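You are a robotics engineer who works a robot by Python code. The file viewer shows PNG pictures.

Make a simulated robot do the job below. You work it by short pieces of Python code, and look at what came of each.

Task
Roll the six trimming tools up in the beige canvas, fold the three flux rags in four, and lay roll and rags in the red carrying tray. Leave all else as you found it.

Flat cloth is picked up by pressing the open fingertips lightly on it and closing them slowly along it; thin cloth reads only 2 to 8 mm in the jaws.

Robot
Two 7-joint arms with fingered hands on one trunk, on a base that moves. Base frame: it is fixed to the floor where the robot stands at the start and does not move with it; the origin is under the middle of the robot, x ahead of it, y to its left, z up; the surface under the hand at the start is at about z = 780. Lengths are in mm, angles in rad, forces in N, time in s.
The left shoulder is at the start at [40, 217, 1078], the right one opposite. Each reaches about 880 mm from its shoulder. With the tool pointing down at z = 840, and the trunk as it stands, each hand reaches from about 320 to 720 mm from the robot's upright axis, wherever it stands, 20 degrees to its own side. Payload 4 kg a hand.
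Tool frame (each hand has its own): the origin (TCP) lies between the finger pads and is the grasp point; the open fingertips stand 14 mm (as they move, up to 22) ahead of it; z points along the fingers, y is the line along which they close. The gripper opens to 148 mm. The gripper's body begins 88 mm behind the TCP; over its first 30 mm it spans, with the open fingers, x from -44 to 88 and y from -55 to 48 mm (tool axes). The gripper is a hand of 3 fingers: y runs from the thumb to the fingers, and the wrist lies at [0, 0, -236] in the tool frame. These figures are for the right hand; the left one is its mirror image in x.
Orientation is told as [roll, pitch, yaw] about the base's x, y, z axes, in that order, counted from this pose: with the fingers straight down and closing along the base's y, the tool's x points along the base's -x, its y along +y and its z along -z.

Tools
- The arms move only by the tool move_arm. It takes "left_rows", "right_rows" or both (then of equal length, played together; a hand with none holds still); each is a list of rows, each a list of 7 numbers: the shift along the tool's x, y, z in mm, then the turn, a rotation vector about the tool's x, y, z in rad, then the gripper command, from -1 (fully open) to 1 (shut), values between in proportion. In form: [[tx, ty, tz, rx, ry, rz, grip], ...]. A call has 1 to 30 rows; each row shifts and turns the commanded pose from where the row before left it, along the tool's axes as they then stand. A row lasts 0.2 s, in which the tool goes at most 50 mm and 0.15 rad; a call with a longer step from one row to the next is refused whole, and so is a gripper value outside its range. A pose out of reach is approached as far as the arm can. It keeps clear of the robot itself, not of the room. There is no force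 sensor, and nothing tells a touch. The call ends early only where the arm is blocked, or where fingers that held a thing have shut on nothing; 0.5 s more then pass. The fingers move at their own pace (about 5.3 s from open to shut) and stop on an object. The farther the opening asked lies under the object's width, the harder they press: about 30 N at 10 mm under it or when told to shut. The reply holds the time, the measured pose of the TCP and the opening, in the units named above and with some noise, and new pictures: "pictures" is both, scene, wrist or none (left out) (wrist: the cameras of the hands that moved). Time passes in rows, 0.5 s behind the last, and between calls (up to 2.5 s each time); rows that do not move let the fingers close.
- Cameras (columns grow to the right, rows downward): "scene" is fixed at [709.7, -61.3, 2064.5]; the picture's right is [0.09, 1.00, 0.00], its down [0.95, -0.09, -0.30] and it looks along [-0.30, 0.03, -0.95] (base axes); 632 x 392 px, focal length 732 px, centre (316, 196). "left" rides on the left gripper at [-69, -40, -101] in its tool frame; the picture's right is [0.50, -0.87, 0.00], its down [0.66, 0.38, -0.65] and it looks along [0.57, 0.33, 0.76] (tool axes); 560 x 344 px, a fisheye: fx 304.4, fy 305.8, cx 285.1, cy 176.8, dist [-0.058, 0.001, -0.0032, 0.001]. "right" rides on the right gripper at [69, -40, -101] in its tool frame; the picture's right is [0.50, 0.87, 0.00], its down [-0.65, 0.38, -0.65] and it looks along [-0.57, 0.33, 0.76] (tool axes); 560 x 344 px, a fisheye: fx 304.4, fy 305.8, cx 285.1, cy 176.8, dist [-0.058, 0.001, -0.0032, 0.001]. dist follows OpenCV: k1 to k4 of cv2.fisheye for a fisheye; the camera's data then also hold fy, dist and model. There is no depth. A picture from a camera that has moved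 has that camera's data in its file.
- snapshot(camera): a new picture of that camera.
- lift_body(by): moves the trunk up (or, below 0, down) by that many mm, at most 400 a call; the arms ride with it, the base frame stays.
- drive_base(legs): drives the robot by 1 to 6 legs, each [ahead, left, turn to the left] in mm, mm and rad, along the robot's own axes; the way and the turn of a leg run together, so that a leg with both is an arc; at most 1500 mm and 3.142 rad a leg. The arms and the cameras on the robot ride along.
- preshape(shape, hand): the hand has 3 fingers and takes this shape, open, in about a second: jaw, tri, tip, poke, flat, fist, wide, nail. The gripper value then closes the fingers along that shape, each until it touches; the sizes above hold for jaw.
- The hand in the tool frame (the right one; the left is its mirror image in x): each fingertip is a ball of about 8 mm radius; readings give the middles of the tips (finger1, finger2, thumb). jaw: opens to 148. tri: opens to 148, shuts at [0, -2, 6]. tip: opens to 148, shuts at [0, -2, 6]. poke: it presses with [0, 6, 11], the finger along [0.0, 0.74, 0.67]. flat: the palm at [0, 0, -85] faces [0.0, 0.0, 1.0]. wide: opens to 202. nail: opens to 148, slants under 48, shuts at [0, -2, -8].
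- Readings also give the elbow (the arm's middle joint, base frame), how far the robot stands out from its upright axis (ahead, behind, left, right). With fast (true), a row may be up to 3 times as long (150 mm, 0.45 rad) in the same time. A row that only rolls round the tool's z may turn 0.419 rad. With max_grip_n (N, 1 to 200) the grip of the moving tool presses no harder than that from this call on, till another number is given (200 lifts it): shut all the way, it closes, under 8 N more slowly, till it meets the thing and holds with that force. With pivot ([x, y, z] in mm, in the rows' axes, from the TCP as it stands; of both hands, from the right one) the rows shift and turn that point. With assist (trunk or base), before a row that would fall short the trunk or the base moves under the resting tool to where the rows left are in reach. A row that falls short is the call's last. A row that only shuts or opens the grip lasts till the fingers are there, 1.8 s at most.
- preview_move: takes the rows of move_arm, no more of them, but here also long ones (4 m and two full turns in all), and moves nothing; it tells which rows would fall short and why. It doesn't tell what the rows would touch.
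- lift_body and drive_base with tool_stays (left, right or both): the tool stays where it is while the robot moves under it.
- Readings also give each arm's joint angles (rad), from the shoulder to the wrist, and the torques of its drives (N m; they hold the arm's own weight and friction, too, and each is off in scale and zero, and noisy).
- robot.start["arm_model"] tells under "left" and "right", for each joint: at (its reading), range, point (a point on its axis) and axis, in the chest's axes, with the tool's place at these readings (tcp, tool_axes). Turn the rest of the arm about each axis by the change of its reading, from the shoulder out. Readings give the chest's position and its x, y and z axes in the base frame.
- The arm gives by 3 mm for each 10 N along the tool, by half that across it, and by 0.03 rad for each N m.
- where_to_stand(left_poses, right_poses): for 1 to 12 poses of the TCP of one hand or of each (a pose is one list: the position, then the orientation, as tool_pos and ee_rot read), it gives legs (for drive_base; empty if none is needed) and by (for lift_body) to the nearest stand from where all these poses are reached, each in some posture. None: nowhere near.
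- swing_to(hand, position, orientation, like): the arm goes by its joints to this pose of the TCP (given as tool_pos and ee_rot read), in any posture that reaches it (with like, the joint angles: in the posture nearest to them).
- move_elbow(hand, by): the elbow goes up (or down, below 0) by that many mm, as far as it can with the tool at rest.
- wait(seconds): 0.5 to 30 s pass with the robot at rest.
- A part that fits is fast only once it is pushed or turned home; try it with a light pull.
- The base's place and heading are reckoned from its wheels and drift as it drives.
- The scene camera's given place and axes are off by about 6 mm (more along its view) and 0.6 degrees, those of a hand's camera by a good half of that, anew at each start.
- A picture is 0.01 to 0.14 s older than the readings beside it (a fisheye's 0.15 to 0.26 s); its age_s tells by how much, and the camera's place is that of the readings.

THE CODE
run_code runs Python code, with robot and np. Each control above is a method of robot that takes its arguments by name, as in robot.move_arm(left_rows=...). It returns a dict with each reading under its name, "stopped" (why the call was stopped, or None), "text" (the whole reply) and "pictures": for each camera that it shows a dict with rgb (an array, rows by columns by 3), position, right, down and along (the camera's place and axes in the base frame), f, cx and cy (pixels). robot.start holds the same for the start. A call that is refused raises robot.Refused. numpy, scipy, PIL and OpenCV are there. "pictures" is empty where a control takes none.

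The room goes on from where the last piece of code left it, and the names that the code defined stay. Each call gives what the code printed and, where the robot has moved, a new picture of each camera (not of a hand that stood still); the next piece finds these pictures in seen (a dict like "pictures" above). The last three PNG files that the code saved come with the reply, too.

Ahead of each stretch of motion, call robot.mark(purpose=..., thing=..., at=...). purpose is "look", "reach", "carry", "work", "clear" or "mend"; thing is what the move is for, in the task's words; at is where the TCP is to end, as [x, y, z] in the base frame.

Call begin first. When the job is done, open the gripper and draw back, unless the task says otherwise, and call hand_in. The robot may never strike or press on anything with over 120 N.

Request:
begin()

```text
The code runs in /workdir/runs/start0.
clock: 0.0
left_tool_pos: [551.6, 293.8, 939.5]
left_ee_rot: [0.003, 0.005, -0.005]
left_grip_width: 148.0
left_shape: jaw
left_fingertips: [[-70.8, 41.0, 5.6], [70.8, 41.2, 5.6], [-0.5, -82.1, 5.9]]
left_joint angles: [1.511, -0.417, 1.124, 1.459, -0.387, -2.615, 1.634]
left_joint torques: [19.72, 0.46, -5.14, 0.92, 0.15, 0.14, -0.06]
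left_elbow: [385.0, 93.0, 1070.0]
right_tool_pos: [436.4, -119.7, 992.3]
right_ee_rot: [0.002, 0.002, 0.0]
right_grip_width: 148.0
right_shape: jaw
right_fingertips: [[71.3, 41.1, 5.9], [-70.7, 41.0, 6.3], [0.3, -81.4, 4.5]]
right_joint angles: [1.967, 0.553, -1.602, 1.894, -1.857, 1.993, 2.257]
right_joint torques: [17.01, -1.94, 7.62, -1.4, -0.11, 0.21, 0.02]
right_elbow: [342.0, -383.0, 1203.0]
trunk travel left (down, up): [-248.0, 258.0]
robot x, y, heading: [6.1, -2.3, 0.005]
stands out: [650.0, 280.0, 350.0, 440.0]
chest position: [5.3, -0.6, 1077.2]
chest axes: [[1.0, 0.0, -0.005], [0.0, 1.0, 0.0006], [0.005, -0.0006, 1.0]]
at 0 s; pictures: scene, right, left
```

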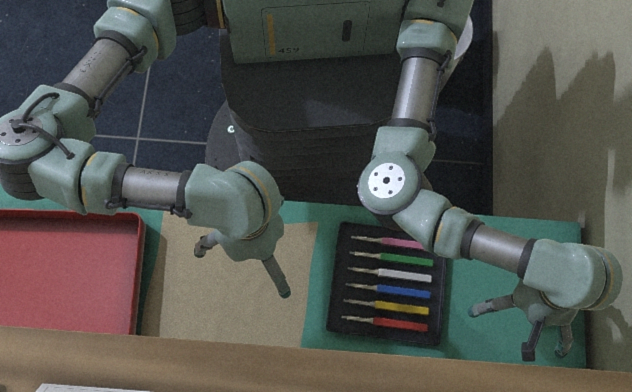

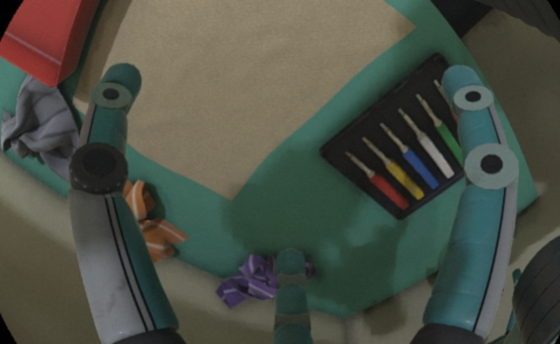

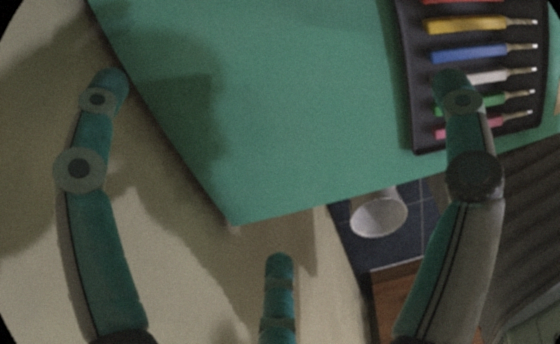

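```python
import cv2, json
from PIL import Image
S=robot.start
print(S.keys())
for k,v in S['pictures'].items():
    print(k,{a:(b if a!='rgb' else b.shape) for a,b in v.items()})
    im=Image.fromarray(v['rgb']); im=im.resize((im.width*3,im.height*3),Image.LANCZOS); im.save(f'{k}0.png')
print(S['arm_model'])
print(S['text'])
```

```text
dict_keys(['stopped', 'text', 'clock', 'left_tool_pos', 'left_ee_rot', 'left_grip_width', 'left_shape', 'left_fingertips', 'left_joint angles', 'left_joint torques', 'left_elbow', 'right_tool_pos', 'right_ee_rot', 'right_grip_width', 'right_shape', 'right_fingertips', 'right_joint angles', 'right_joint torques', 'right_elbow', 'trunk travel left (down, up)', 'robot x, y, heading', 'stands out', 'chest position', 'chest axes', 'pictures', 'arm_model'])
scene {'position': array([ 709.7,  -61.3, 2064.5]), 'right': array([0.0925, 0.9957, 0.    ]), 'down': array([ 0.9499, -0.0883, -0.2998]), 'along': array([-0.2985,  0.0277, -0.954 ]), 'f': 731.5, 'cx': 316.0, 'cy': 196.0, 'age_s': 0.104, 'rgb': (392, 632, 3)}
right {'position': array([ 368.2, -159.1, 1092.8]), 'right': array([-0.5012,  0.8653,  0.0022]), 'down': array([0.6555, 0.378 , 0.6537]), 'along': array([ 0.5649,  0.3291, -0.7567]), 'f': 304.4, 'cx': 285.1, 'cy': 176.8, 'fy': 305.8, 'dist': array([-0.058 ,  0.001 , -0.0032,  0.001 ]), 'model': 'fisheye', 'age_s': 0.248, 'rgb': (344, 560, 3)}
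left {'position': array([ 621.2,  252.7, 1039.5]), 'right': array([-5.039e-01, -8.638e-01, -2.000e-04]), 'down': array([-0.6502,  0.3791,  0.6586]), 'along': array([-0.5688,  0.332 , -0.7525]), 'f': 304.4, 'cx': 285.1, 'cy': 176.8, 'fy': 305.8, 'dist': array([-0.058 ,  0.001 , -0.0032,  0.001 ]), 'model': 'fisheye', 'age_s': 0.221, 'rgb': (344, 560, 3)}
{'left': {'at': [1.51076, -0.41748, 1.12434, 1.45997, -0.38746, -2.61468, 1.63415], 'range': [[-1.15192, 2.96706], [-0.40143, 2.56563], [-2.56563, 2.56563], [0.03491, 2.51327], [-2.86234, 2.86234], [-2.86234, 2.86234], [-3.00197, 3.00197]], 'point': [[34.7, 147.0, 0.9], [34.7, 217.2, 0.9], [134.7, 172.7, -4.6], [379.7, 93.8, -5.1], [449.0, 147.8, 27.8], [541.1, 294.2, 103.9], [541.4, 294.3, 48.9]], 'axis': [[0.0, -1.0, 0.0006], [0.055, 0.0006, 0.9985], [-0.9127, 0.4055, 0.0501], [-0.1252, -0.3942, 0.9104], [-0.4876, -0.7748, -0.4025], [-0.0616, -0.8653, 0.4975], [-0.0049, -0.0028, 1.0]], 'slides': [False, False, False, False, False, False, False], 'tcp': [542.3, 294.8, -131.8], 'tool_axes': [[-1.0, 0.005, -0.0049], [0.005, 1.0, 0.0028], [0.0049, 0.0028, -1.0]]}, 'right': {'at': [1.96734, 0.55327, -1.60291, 1.89316, -1.85686, 1.99386, 2.25706], 'range': [[-1.15192, 2.96706], [-0.40143, 2.56563], [-2.56563, 2.56563], [0.03491, 2.51327], [-2.86234, 2.86234], [-2.86234, 2.86234], [-3.00197, 3.00197]], 'point': [[34.7, -145.8, 1.1], [34.7, -216.0, 1.1], [120.5, -273.5, 37.6], [335.6, -382.3, 127.9], [382.4, -302.6, 144.5], [424.4, -118.8, 156.0], [424.9, -118.8, 101.0]], 'axis': [[0.0, -1.0, 0.0006], [0.3908, -0.0005, -0.9205], [0.7831, -0.5253, 0.3328], [-0.3751, 0.0278, 0.9266], [0.2223, 0.9731, 0.0608], [-0.5448, 0.67, -0.5043], [0.0089, 0.0011, -1.0]], 'slides': [False, False, False, False, False, False, False], 'tcp': [426.5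, -118.6, -79.7], 'tool_axes': [[-1.0, -0.0009, -0.0089], [-0.0009, 1.0, 0.0011], [0.0089, 0.0011, -1.0]]}}
clock: 0.0
left_tool_pos: [551.6, 293.8, 939.5]
left_ee_rot: [0.003, 0.005, -0.005]
left_grip_width: 148.0
left_shape: jaw
left_fingertips: [[-70.8, 41.0, 5.6], [70.8, 41.2, 5.6], [-0.5, -82.1, 5.9]]
left_joint angles: [1.511, -0.417, 1.124, 1.459, -0.387, -2.615, 1.634]
left_joint torques: [19.72, 0.46, -5.14, 0.92, 0.15, 0.14, -0.06]
left_elbow: [385.0, 93.0, 1070.0]
right_tool_pos: [436.4, -119.7, 992.3]
right_ee_rot: [0.002, 0.002, 0.0]
right_grip_width: 148.0
right_shape: jaw
right_fingertips: [[71.3, 41.1, 5.9], [-70.7, 41.0, 6.3], [0.3, -81.4, 4.5]]
right_joint angles: [1.967, 0.553, -1.602, 1.894, -1.857, 1.993, 2.257]
right_joint torques: [17.01, -1.94, 7.62, -1.4, -0.11, 0.21, 0.02]
right_elbow: [342.0, -383.0, 1203.0]
trunk travel left (down, up): [-248.0, 258.0]
robot x, y, heading: [6.1, -2.3, 0.005]
stands out: [650.0, 280.0, 350.0, 440.0]
chest position: [5.3, -0.6, 1077.2]
chest axes: [[1.0, 0.0, -0.005], [0.0, 1.0, 0.0006], [0.005, -0.0006, 1.0]]
at 0 s; pictures: scene0.png, right0.png, left0.png
```

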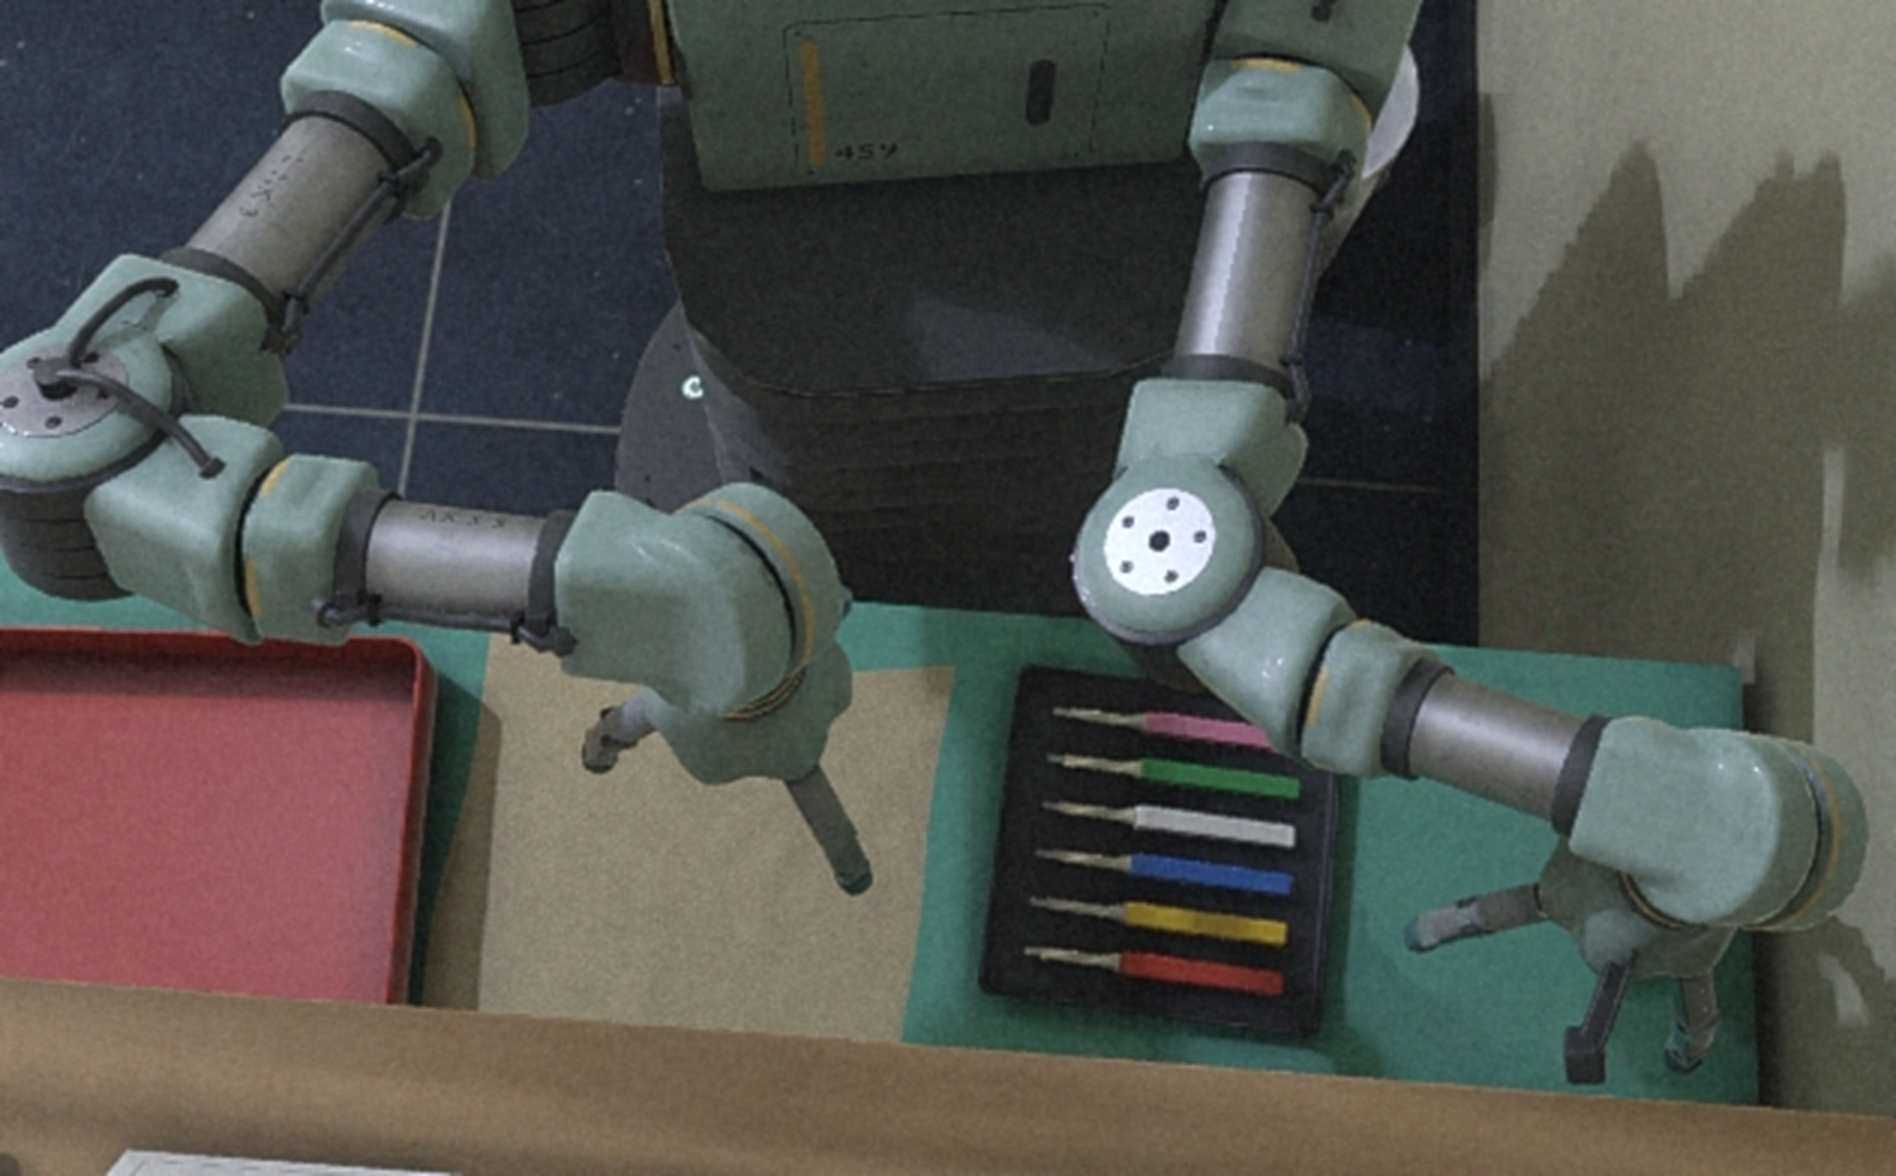

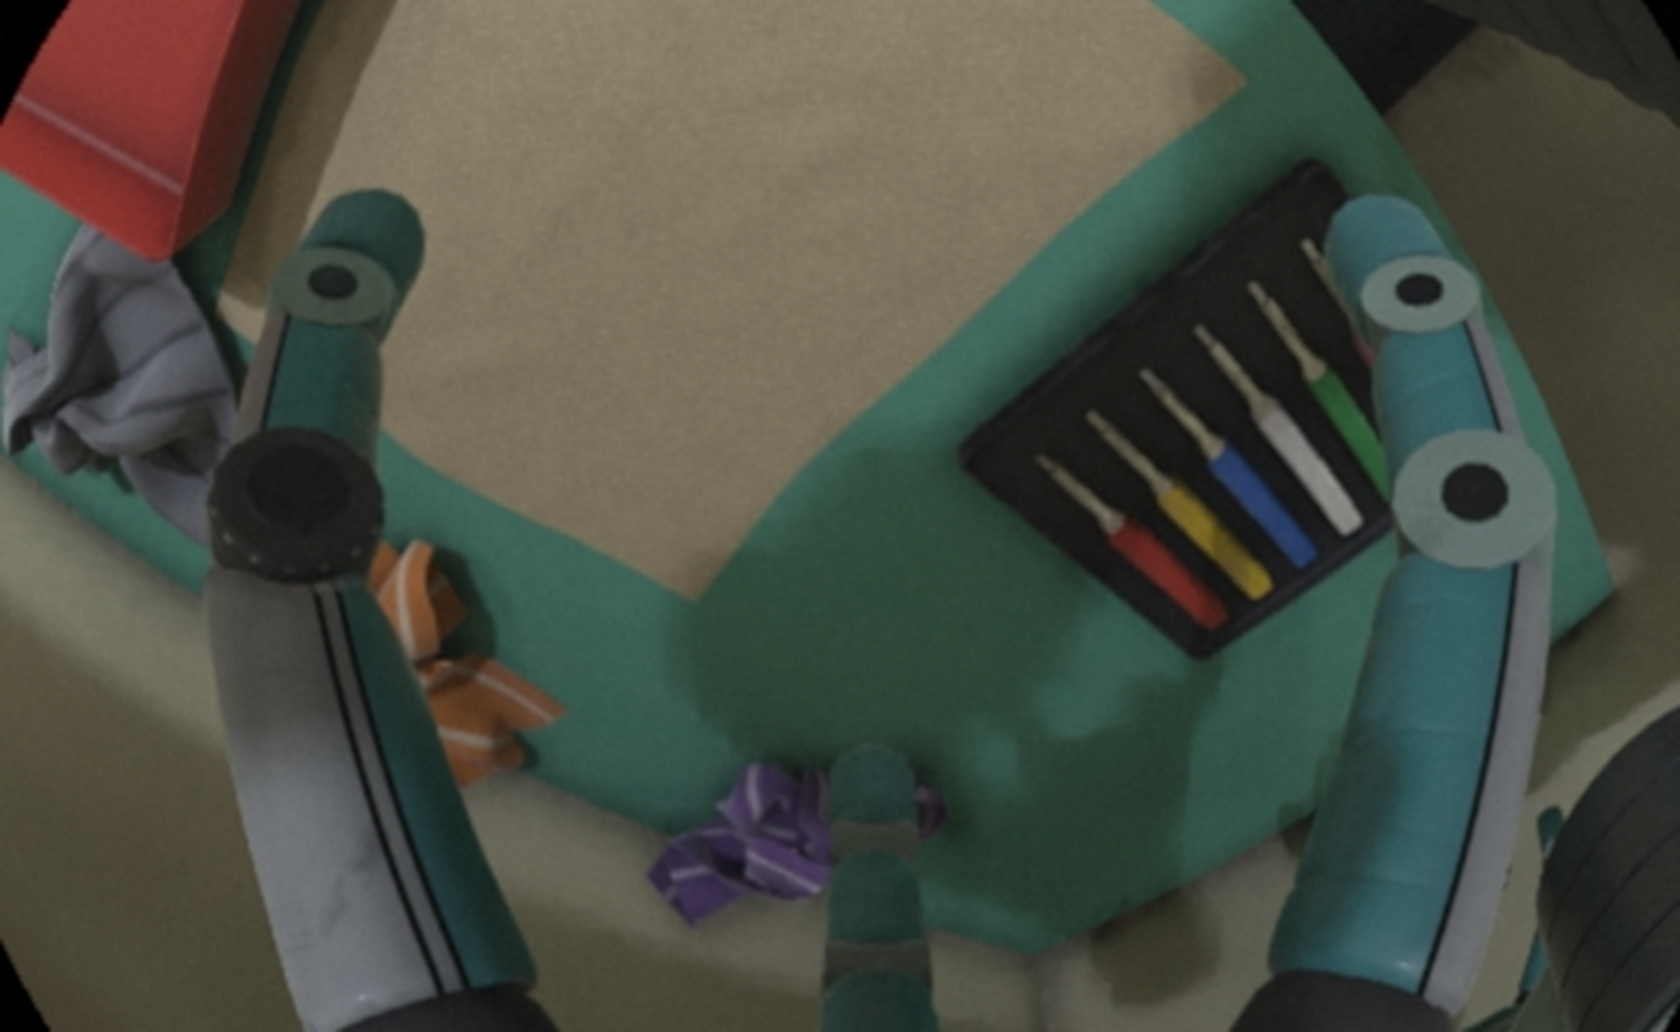

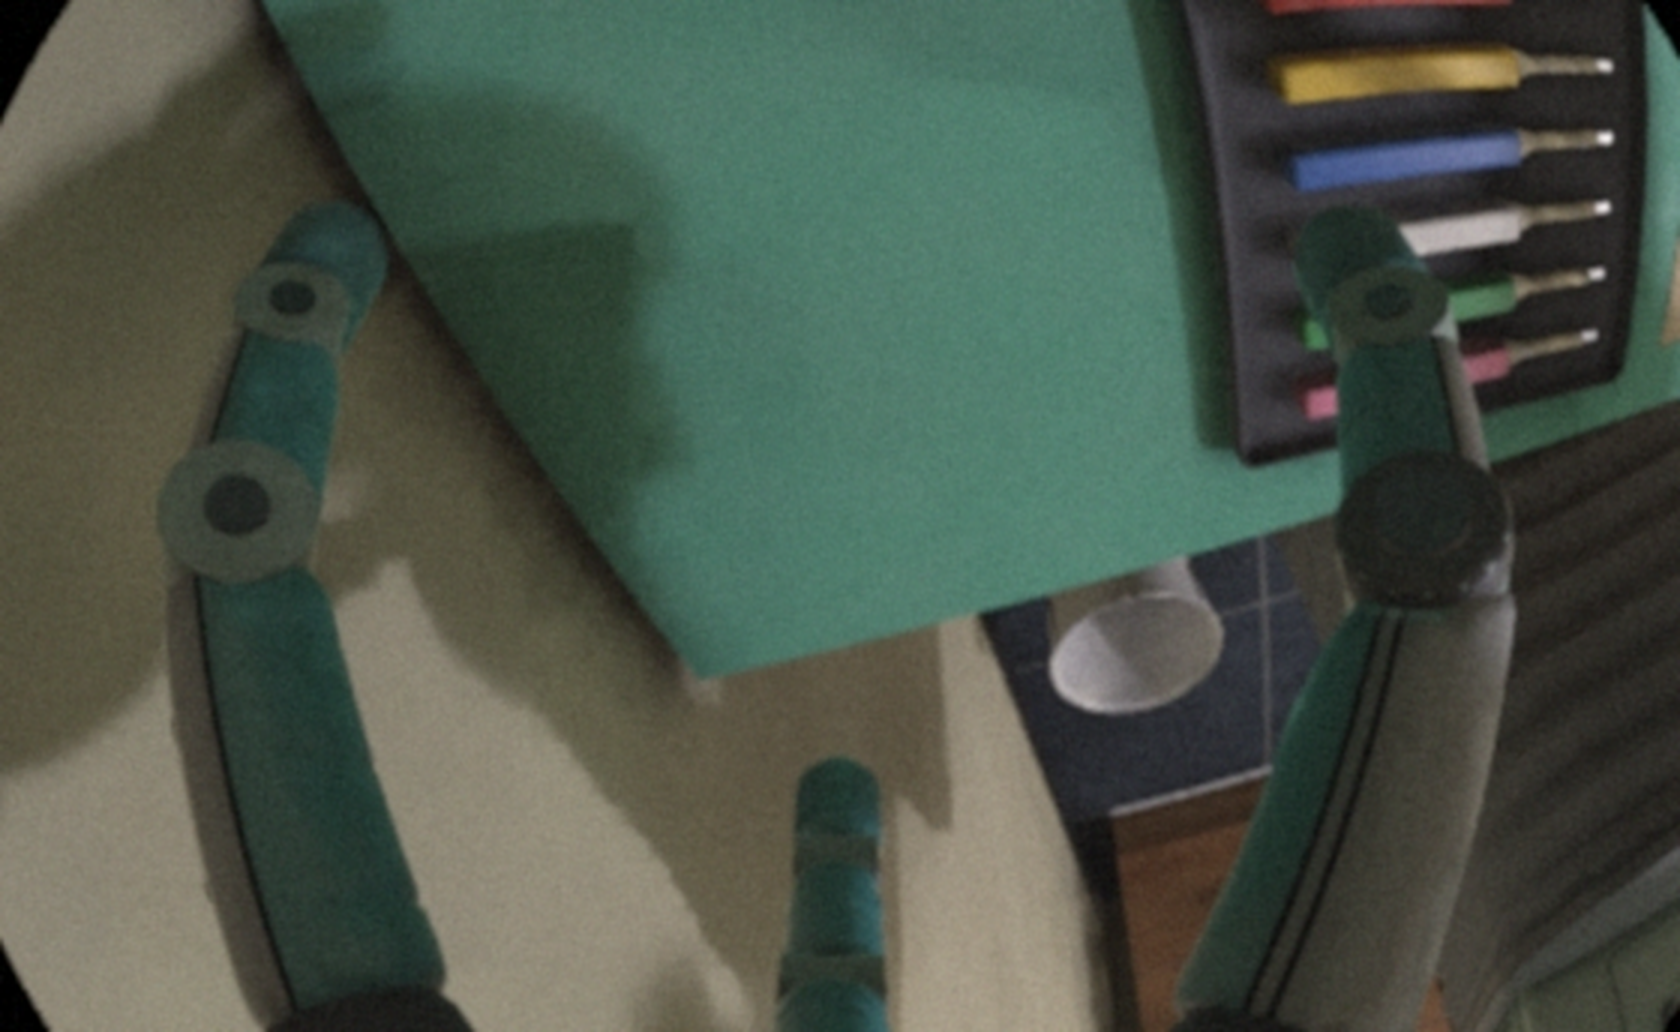

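```python
from scipy.spatial.transform import Rotation as Rot
def proj(c,P):
    P=np.asarray(P,float); d=P-c['position']
    x=d@c['right']; y=d@c['down']; z=d@c['along']
    if c.get('model')=='fisheye':
        r=np.hypot(x,y); th=np.arctan2(r,z); k=c['dist']
        td=th*(1+k[0]*th**2+k[1]*th**4+k[2]*th**6+k[3]*th**8)
        s=td/np.maximum(r,1e-9)
        u=c['cx']+c['f']*x*s; v=c['cy']+c['fy']*y*s
        bad=th>1.35
        return np.stack([np.where(bad,-999,u),np.where(bad,-999,v)],-1)
    return np.stack([c['cx']+c['f']*x/z,c['cy']+c['f']*y/z],-1)
def ray(c,u,v):
    if c.get('model')=='fisheye':
        a=(u-c['cx'])/c['f']; b=(v-c['cy'])/c['fy']; td=np.hypot(a,b); th=td; k=c['dist']
        for i in range(30):
            th=td/(1+k[0]*th**2+k[1]*th**4+k[2]*th**6+k[3]*th**8)
        s=np.sin(th)/max(td,1e-9)
        d=a*s*c['right']+b*s*c['down']+np.cos(th)*c['along']
    else:
        d=(u-c['cx'])/c['f']*c['right']+(v-c['cy'])/c['f']*c['down']+c['along']
    return d/np.linalg.norm(d)
def onz(c,u,v,z=780):
    d=ray(c,u,v); return c['position']+d*(z-c['position'][2])/d[2]
def tri(obs):
    A=np.zeros((3,3)); b=np.zeros(3)
    for c,u,v in obs:
        d=ray(c,u,v); M=np.eye(3)-np.outer(d,d); A+=M; b+=M@c['position']
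    p=np.linalg.solve(A,b)
    return p,[float(np.linalg.norm(np.cross(p-c['position'],ray(c,u,v)))) for c,u,v in obs]
def topmap(c,name=None,z=780,xr=(250,900),yr=(-650,450),s=1.4,grid=50,gain=1.0):
    # picture: up=+x, left=+y
    H=int((xr[1]-xr[0])*s); W=int((yr[1]-yr[0])*s)
    X=xr[1]-np.arange(H)/s; Y=yr[1]-np.arange(W)/s
    XX,YY=np.meshgrid(X,Y,indexing='ij')
    uv=proj(c,np.stack([XX,YY,np.full_like(XX,z)],-1)).astype(np.float32)
    im=cv2.remap(c['rgb'],uv[...,0],uv[...,1],cv2.INTER_CUBIC)
    im=np.clip(im*float(gain),0,255).astype(np.uint8)
    if grid:
        ov=im.copy()
        for x in range(int(np.ceil(xr[0]/grid))*grid,int(xr[1])+1,grid):
            r=int((xr[1]-x)*s); cv2.line(ov,(0,r),(W,r),(255,255,255),1)
        for y in range(int(np.ceil(yr[0]/grid))*grid,int(yr[1])+1,grid):
            q=int((yr[1]-y)*s); cv2.line(ov,(q,0),(q,H),(255,255,255),1)
        im=cv2.addWeighted(ov,0.25,im,0.75,0)
        for x in range(int(np.ceil(xr[0]/grid))*grid,int(xr[1])+1,grid):
            r=int((xr[1]-x)*s); cv2.putText(im,str(x),(2,r-2),0,0.42,(255,255,0),1)
        for y in range(int(np.ceil(yr[0]/grid))*grid,int(yr[1])+1,grid):
            q=int((yr[1]-y)*s); cv2.putText(im,str(y),(q+2,12),0,0.42,(255,255,0),1)
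    if name: Image.fromarray(im).save(name)
    return im
def big(c,name,k=3,box=None,gain=1.0):
    a=np.clip(c['rgb']*float(gain),0,255).astype(np.uint8)
    im=Image.fromarray(a)
    if box: im=im.crop(box)
    im.resize((int(im.width*k),int(im.height*k)),Image.LANCZOS).save(name)
P0=S['pictures']
for k in P0: topmap(P0[k],f'top_{k}.png',gain=1.3)
```

```text
at 0 s; pictures: top_scene.png, top_right.png, top_left.png
```

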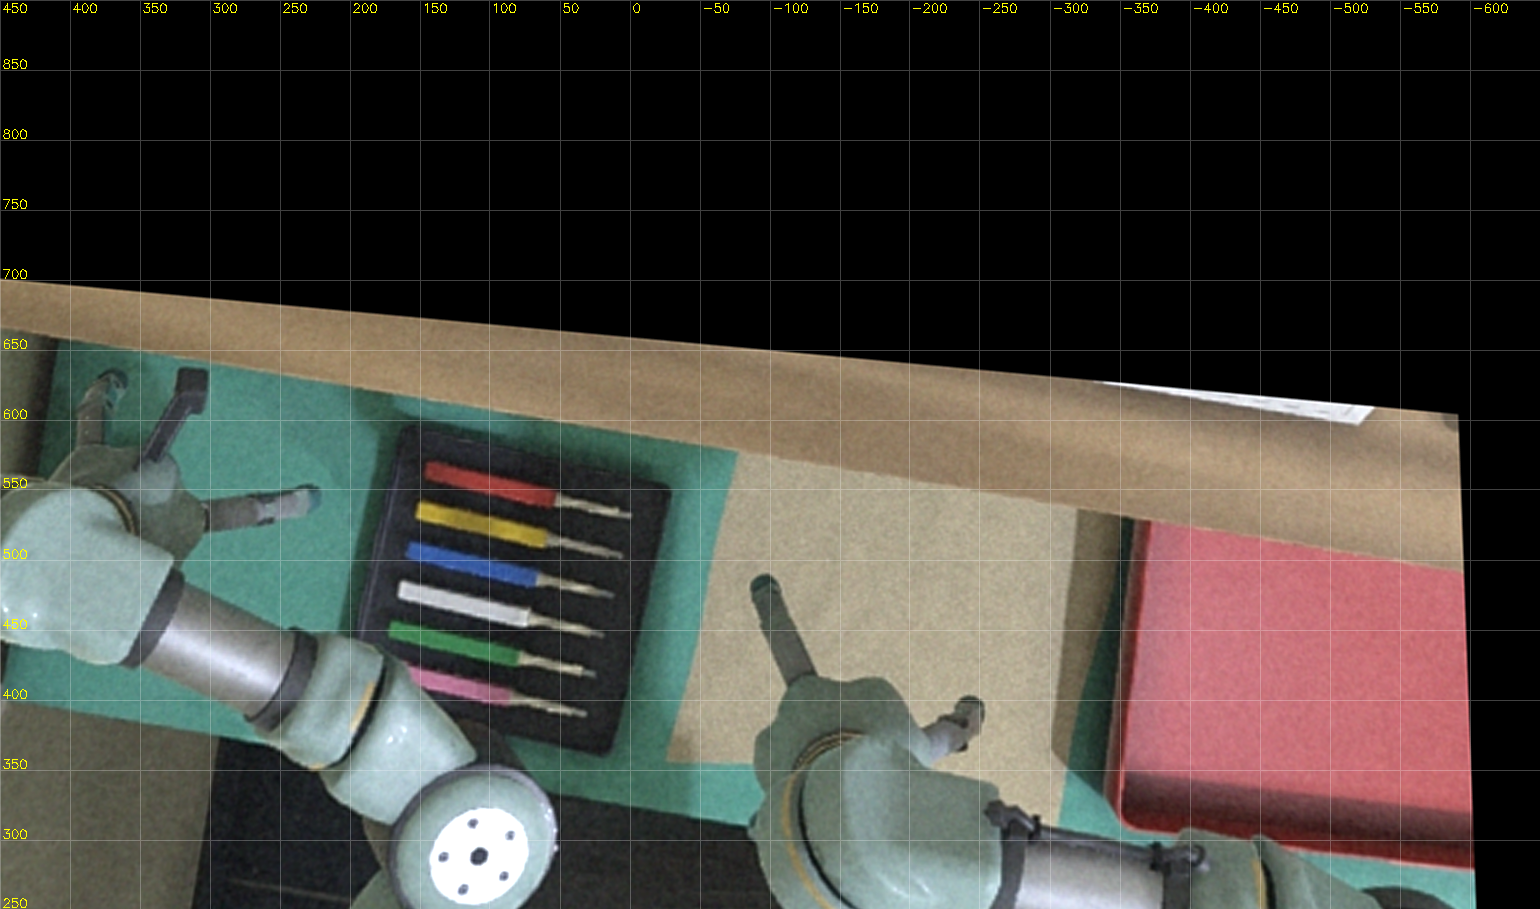

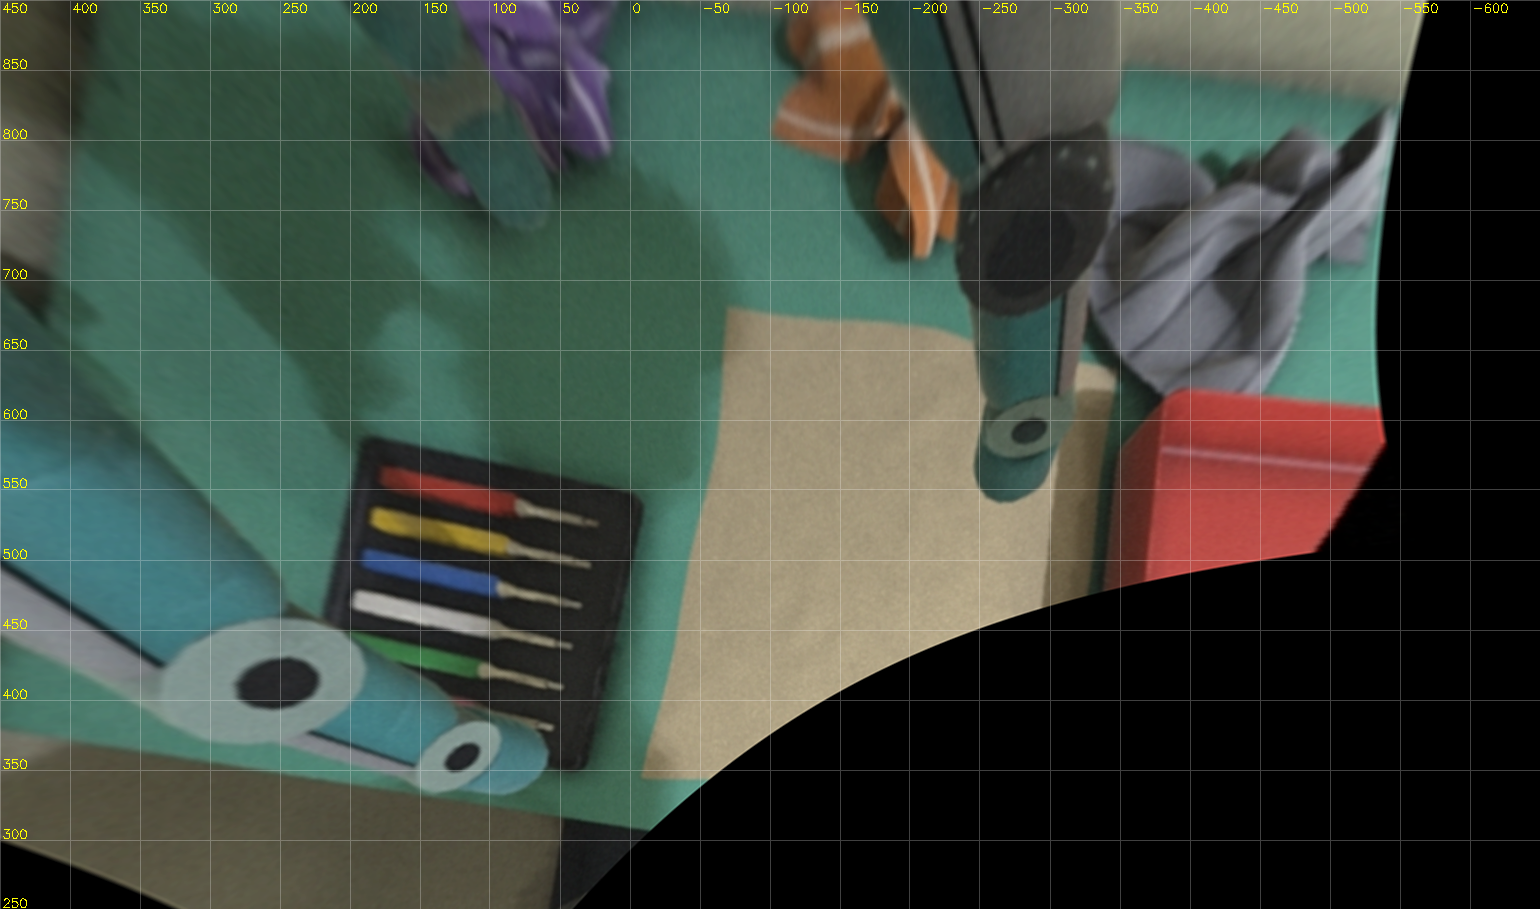

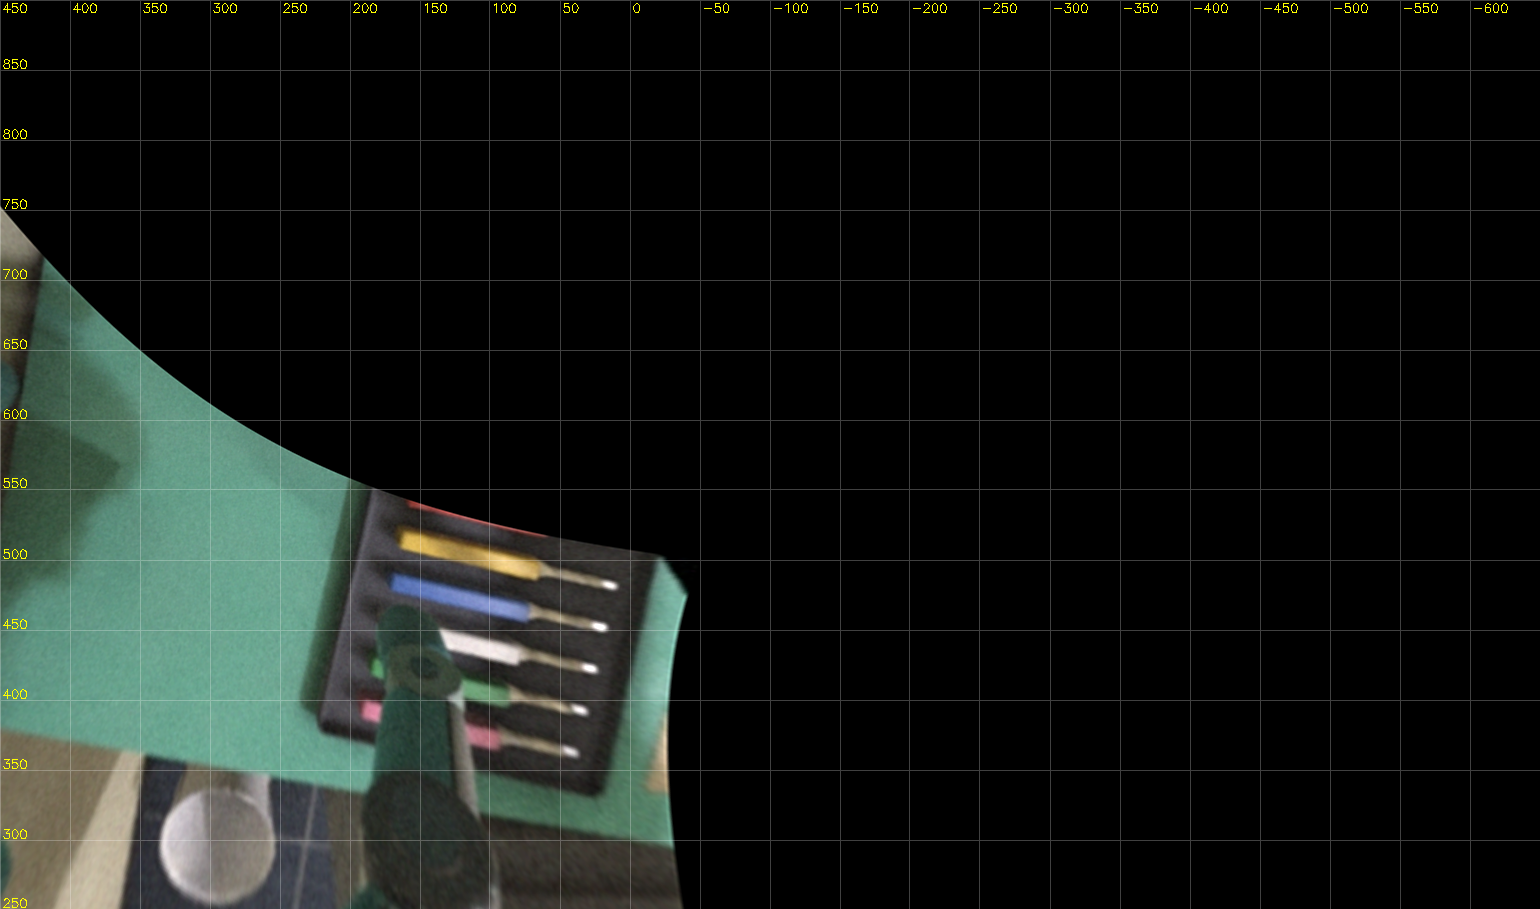

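```python
def snap(cam,n=4):
    acc=[]; c=None
    for i in range(n):
        r=robot.snapshot(camera=cam); c=dict(r['pictures'][cam]); acc.append(c['rgb'].astype(float))
    c['rgb']=np.clip(np.mean(acc,0),0,255).astype(np.uint8)
    c['_r']={k:v for k,v in r.items() if k!='pictures'}
    return c
A0={k:snap(k,6) for k in ['scene','left','right']}
print(A0['left']['_r'])
big(A0['scene'],'a.png',8,(315,210,460,355),1.4)
big(A0['right'],'b.png',7,(310,45,480,230),1.8)
big(A0['left'],'c.png',7,(385,0,560,165),1.5)
```

```text
{'stopped': None, 'text': 'taken', 'taken': ''}
at 0 s; pictures: a.png, b.png, c.png
```

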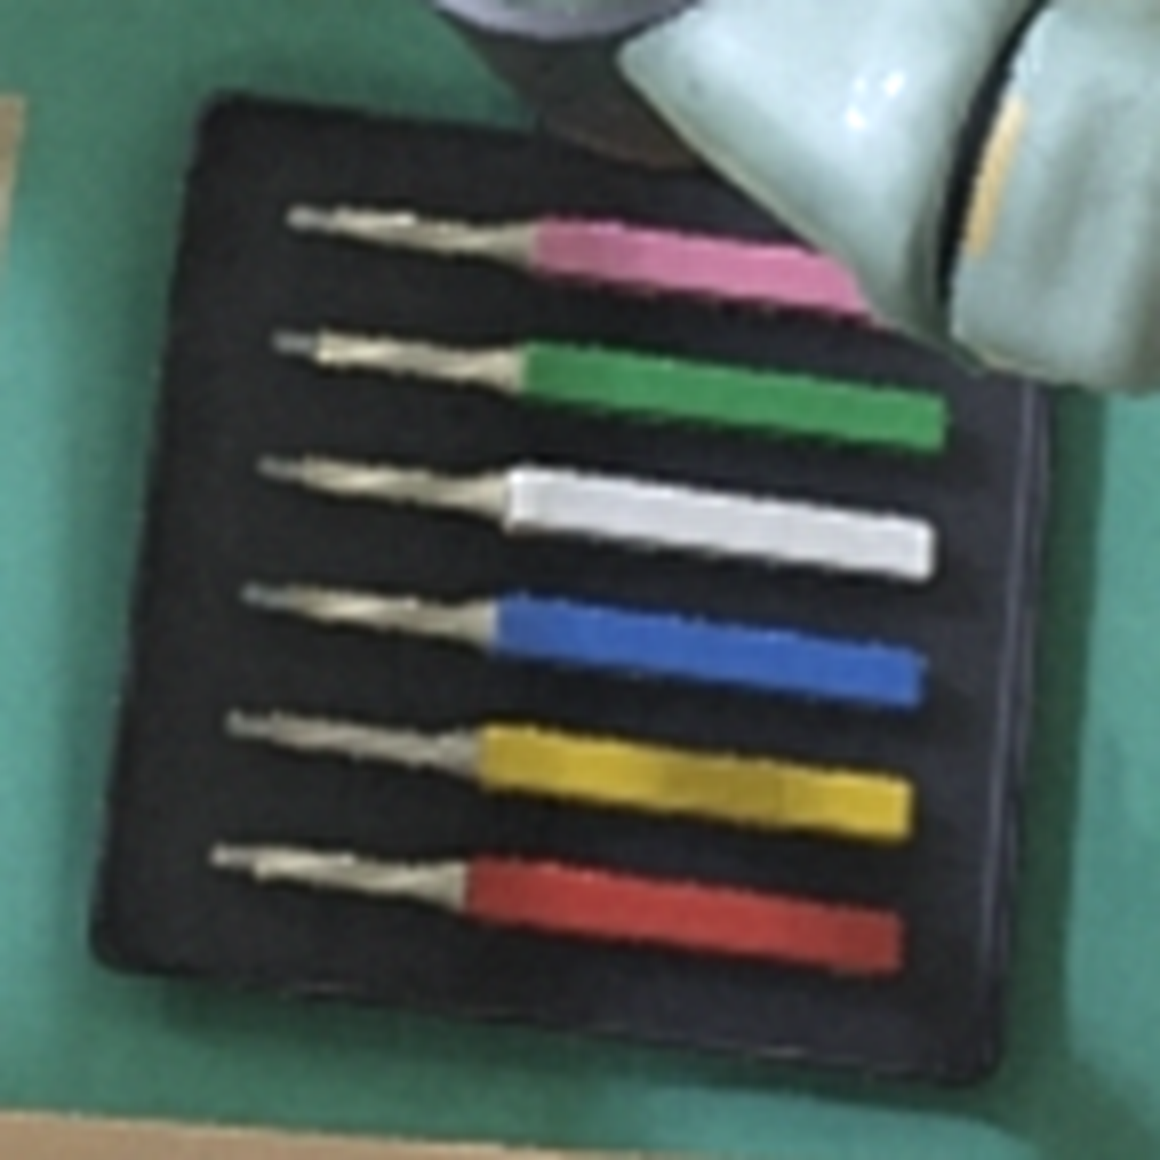

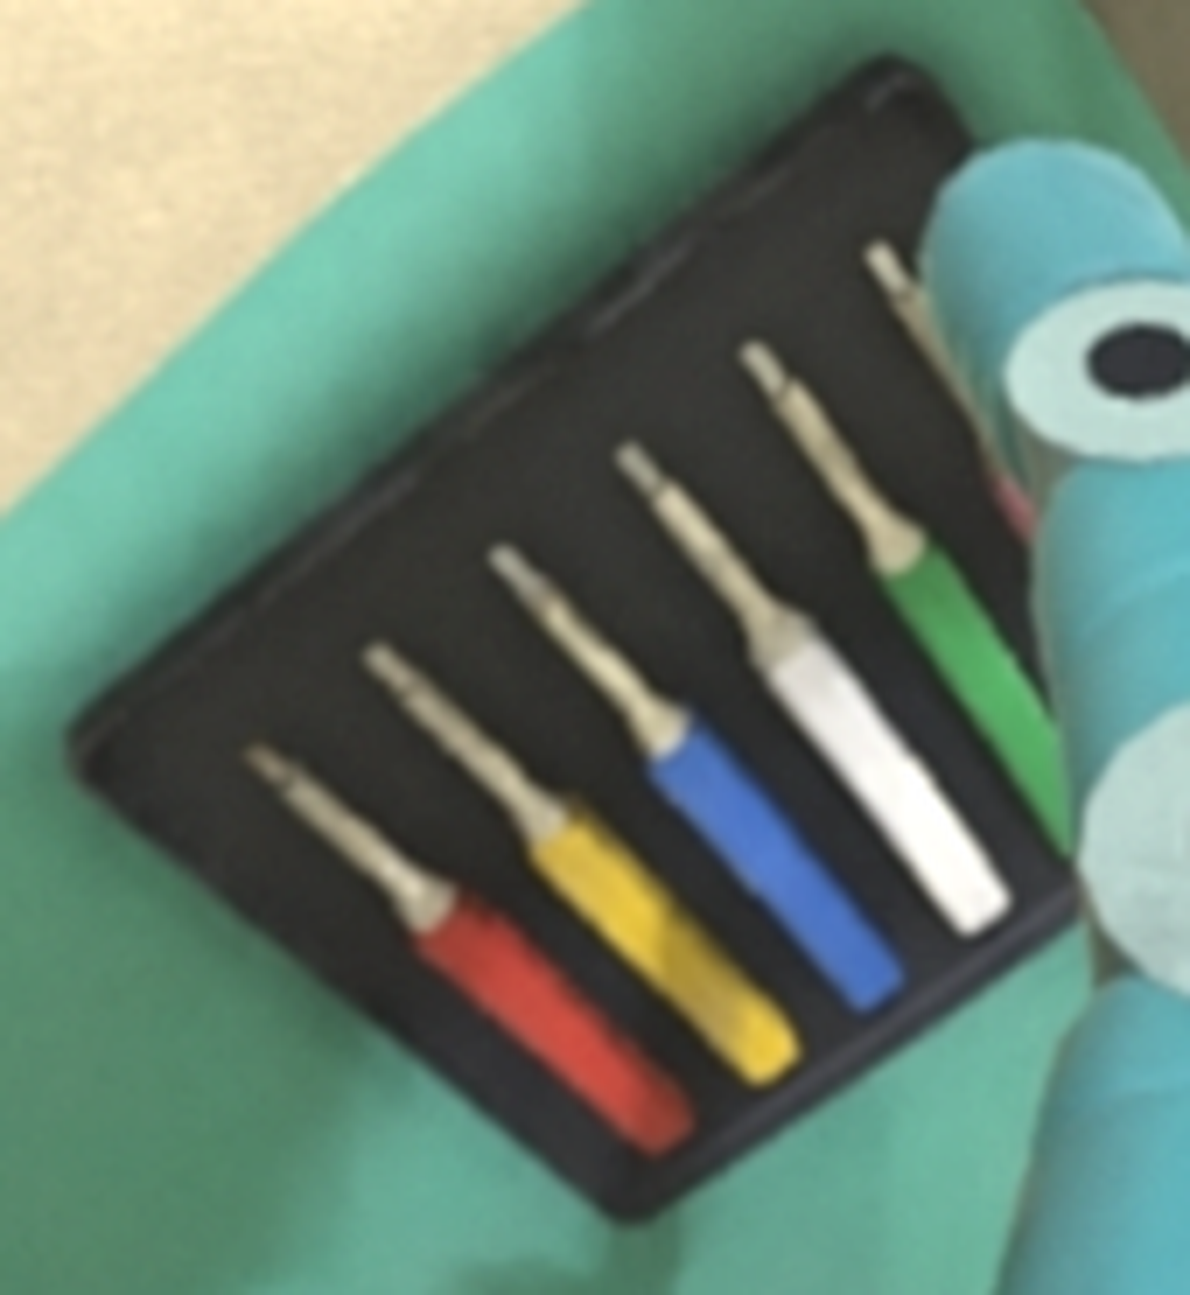

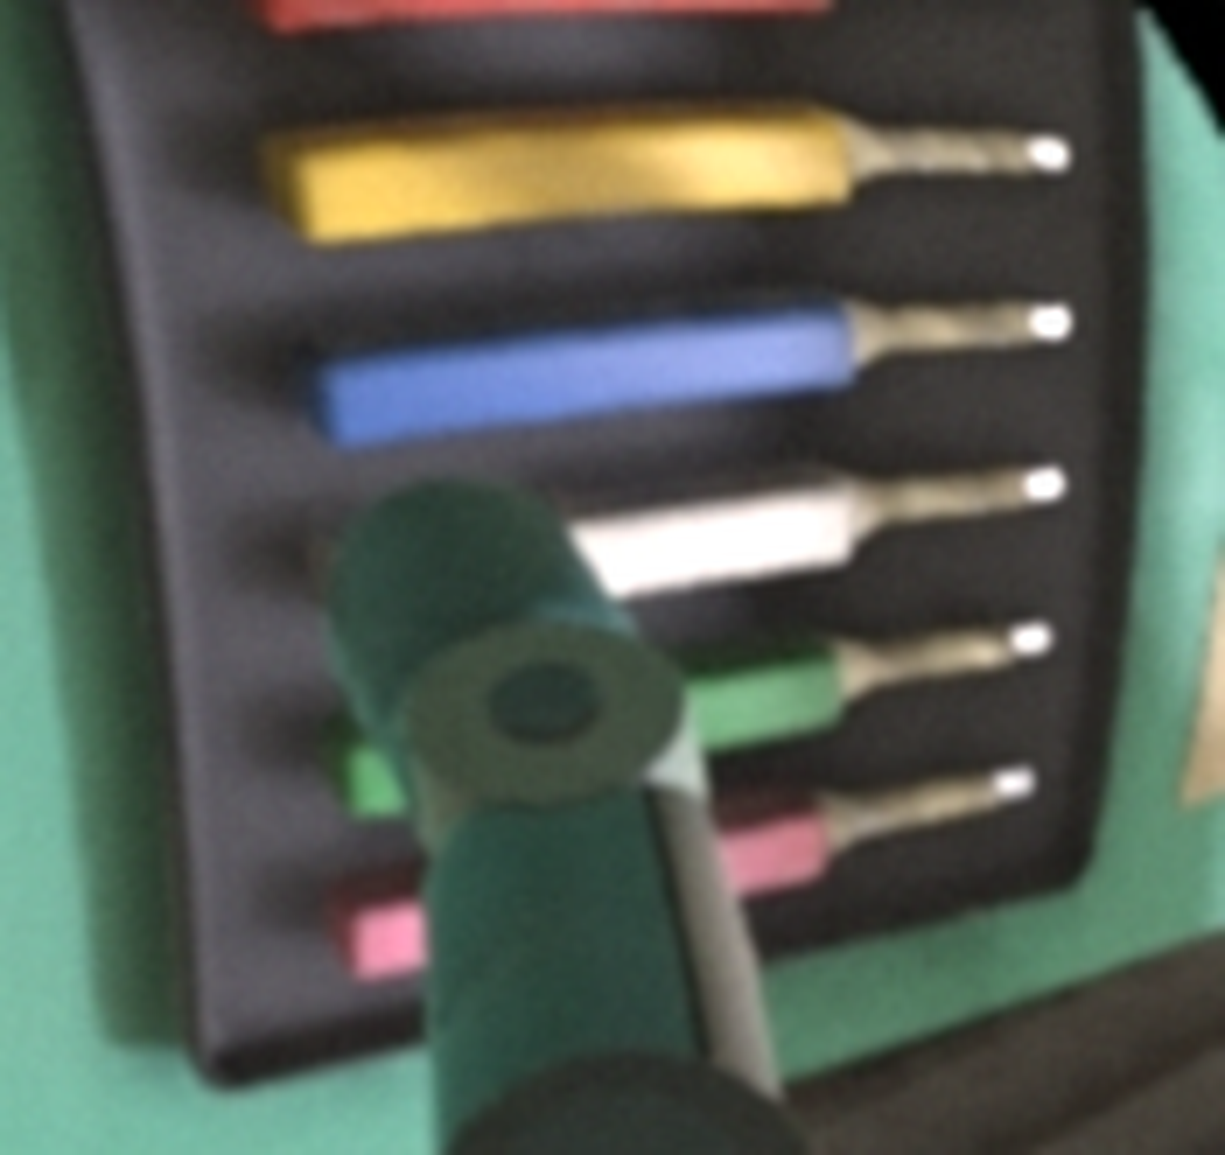

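```python
def px(box,k,u,v): return (box[0]+u/k-0.5, box[1]+v/k-0.5)
bs,br,bl=(315,210),(310,45),(385,0)
pts={
'ytip':[(228,720),(368,648),(1070,155)],
'btip':[(243,595),(494,548),(1072,322)],
'wtip':[(260,465),(620,445),(1066,484)],
'gtip':[(274,342),(746,342),(1052,637)],
'ptip':[(288,216),(872,243),(1034,781)],
'yneck':[(480,755),(556,838),(848,160)],
'bneck':[(497,626),(676,750),(850,345)],
'wneck':[(508,496),(792,662),(850,523)],
'gneck':[(524,372),(908,565),(838,688)],
'yend':[(912,808),(782,1070),(305,192)],
'bend':[(924,680),(884,995),(328,408)],
'cancorner':[(26,97),None,(1183,808)],
}
for n,(s,r,l) in pts.items():
    if r is None: continue
    p,e=tri([(A0['right'],*px(br,7,*r)),(A0['left'],*px(bl,7,*l))])
    print(n,p.round(1),np.round(e,1),'scene',onz(A0['scene'],*px(bs,8,*s),p[2]).round(1))
p,e=tri([(A0['right'],1247/3-.5,80/3-.5),(A0['left'],*px(bl,7,1183,808))]);print('canvas corner',p,e,onz(A0['scene'],*px(bs,8,26,97),p[2]))
p,e=tri([(A0['right'],1613/3-.5,590/3-.5),(A0['left'],700/3-.5,678/3-.5)]);print('table corner',p,e,onz(A0['scene'],1742/3-.5,668/3-.5,p[2]))
for c,u,v in [('right',1040,955),('right',1613,590),('right',1290,0),('right',0,455),('right',690,600),('right',220,305),('left',700,678),('left',262,0),('left',1680,398)]:
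    print(c,u,v,onz(A0[c],u/3-.5,v/3-.5).round(0))
```

```text
ytip [489.6  20.8 793.3] [1.7 1.7] scene [504.7   5.  793.3]
btip [461.6  27.4 793.3] [1.9 1.9] scene [477.6  11.1 793.3]
wtip [433.4  33.8 793.1] [2.2 2.2] scene [449.1  17.9 793.1]
gtip [405.3  40.5 792.8] [2.4 2.4] scene [421.6  23.9 792.8]
ptip [377.4  47.3 793. ] [2.4 2.4] scene [393.3  30.1 793. ]
yneck [501.9  76.5 796.9] [1.3 1.3] scene [517.9  58.5 796.9]
bneck [474.   83.7 796.6] [1.6 1.6] scene [490.2  65.5 796.6]
wneck [446.4  90.  797.2] [2.2 2.2] scene [461.9  71.2 797.2]
gneck [418.   96.4 796.1] [2.4 2.4] scene [434.3  78.1 796.1]
yend [522.7 167.9 795.7] [0.4 0.4] scene [537.8 150.4 795.7]
bend [494.2 174.5 795.4] [1.5 1.5] scene [510.4 156.9 795.4]
canvas corner [342.69694096  -8.64046919 783.91925605] [2.5699885560660425, 2.569988556066082] [357.85246758 -25.4666034  783.91925605]
table corner [382.72381649 474.5879464  775.54534064] [1.1085572020911656, 1.1085572020911814] [400.90863577 451.91558791 775.54534064]
right 1040 955 [956. 374. 780.]
right 1613 590 [383. 464. 780.]
right 1290 0 [307. -14. 780.]
right 0 455 [ 829. -552.  780.]
right 690 600 [681. -72. 780.]
right 220 305 [ 629. -345.  780.]
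left 700 678 [385. 472. 780.]
left 262 0 [717. 418. 780.]
left 1680 398 [295. -31. 780.]
at 0 s; pictures: none, as the robot has not moved
```

```python
from scipy.optimize import least_squares
R0=np.diag([-1.,1.,-1.])
def rpy2R(rpy): return Rot.from_euler('xyz',rpy).as_matrix()@R0
def R2rpy(R): return Rot.from_matrix(R@R0.T).as_euler('xyz')
def rv(v): return Rot.from_rotvec(v).as_matrix()
def Rz(a): return rv([0,0,a])
# check convention with the camera data
for h,off in (('right',[69,-40,-101]),('left',[-69,-40,-101])):
    R=rpy2R(S[h+'_ee_rot']); print(h,R.T@(P0[h]['position']-np.array(S[h+'_tool_pos'])),R.T@P0[h]['along'])
# scene camera correction
PP=[];UV=[]
for n,(s,r,l) in pts.items():
    if r is None: continue
    p,e=tri([(A0['right'],*px(br,7,*r)),(A0['left'],*px(bl,7,*l))]); PP.append(p); UV.append(px(bs,8,*s))
PP+= [np.array([342.7,-8.6,783]),np.array([384,468,780.])]; UV+=[px(bs,8,26,97),(1742/3-.5,668/3-.5)]
PP=np.array(PP);UV=np.array(UV)
def adj(c,x):
    c=dict(c); Q=rv(x[:3])
    for k in('right','down','along'): c[k]=Q@c[k]
    c['position']=c['position']+x[3:6]; return c
f=lambda x: np.r_[(proj(adj(A0['scene'],x),PP)-UV).ravel(),x[:3]/0.01,x[3:]/6]
sol=least_squares(f,np.zeros(6)); SCX=sol.x; print(SCX,np.abs(sol.fun).max())
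sc=adj(A0['scene'],SCX)
topmap(sc,'a.png',gain=1.3,xr=(100,700))
# arm model
AM=S['arm_model']
def fk(h,q,chest=None,axes=None):
    m=AM[h]; T=np.eye(4); pts_=[]
    for i in range(7):
        p=np.array(m['point'][i]); a=np.array(m['axis'][i]); a=a/np.linalg.norm(a)
        pts_.append(T[:3,:3]@p+T[:3,3])
        Q=rv(a*(q[i]-m['at'][i])); Ti=np.eye(4); Ti[:3,:3]=Q; Ti[:3,3]=p-Q@p; T=T@Ti
    tcp=T[:3,:3]@np.array(m['tcp'])+T[:3,3]; R=T[:3,:3]@np.array(m['tool_axes']).T
    C=np.array(S['chest position']) if chest is None else np.array(chest); Ax=(np.array(S['chest axes']) if axes is None else np.array(axes)).T
    return C+Ax@tcp,Ax@R,[C+Ax@p for p in pts_]
for h in('left','right'): print(fk(h,S[h+'_joint angles'])[:2])
print([a for a in dir(robot) if not a.startswith('_')])
```

```text
right [  68.40086347  -39.19919454 -100.44199831] [-0.56641227  0.32758821  0.75622538]
left [ -69.30375867  -40.45026146 -100.46957441] [0.56668327 0.32688436 0.7563269 ]
[ 9.84423053e-03  9.13539443e-03  2.38954094e-03 -3.48956115e+00
  4.97337802e+00 -1.74457682e+00] 1.0042972074969043
(array([547.10396987, 294.38153281, 943.04460678]), array([[-1.00001950e+00,  5.93006213e-03, -2.34147736e-05],
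       [ 5.91924393e-03,  9.99992429e-01,  3.64991142e-03],
       [ 3.10085090e-05,  3.62525600e-03, -1.00002194e+00]]))
(array([ 431.31662734, -118.7778075 ,  995.3266523 ]), array([[-1.00003767, -0.00270662,  0.00472442],
       [-0.00270191,  0.99999455,  0.00244629],
       [-0.00473004,  0.00244149, -1.00003874]]))
['Refused', 'start']
at 0 s; pictures: a.png
```

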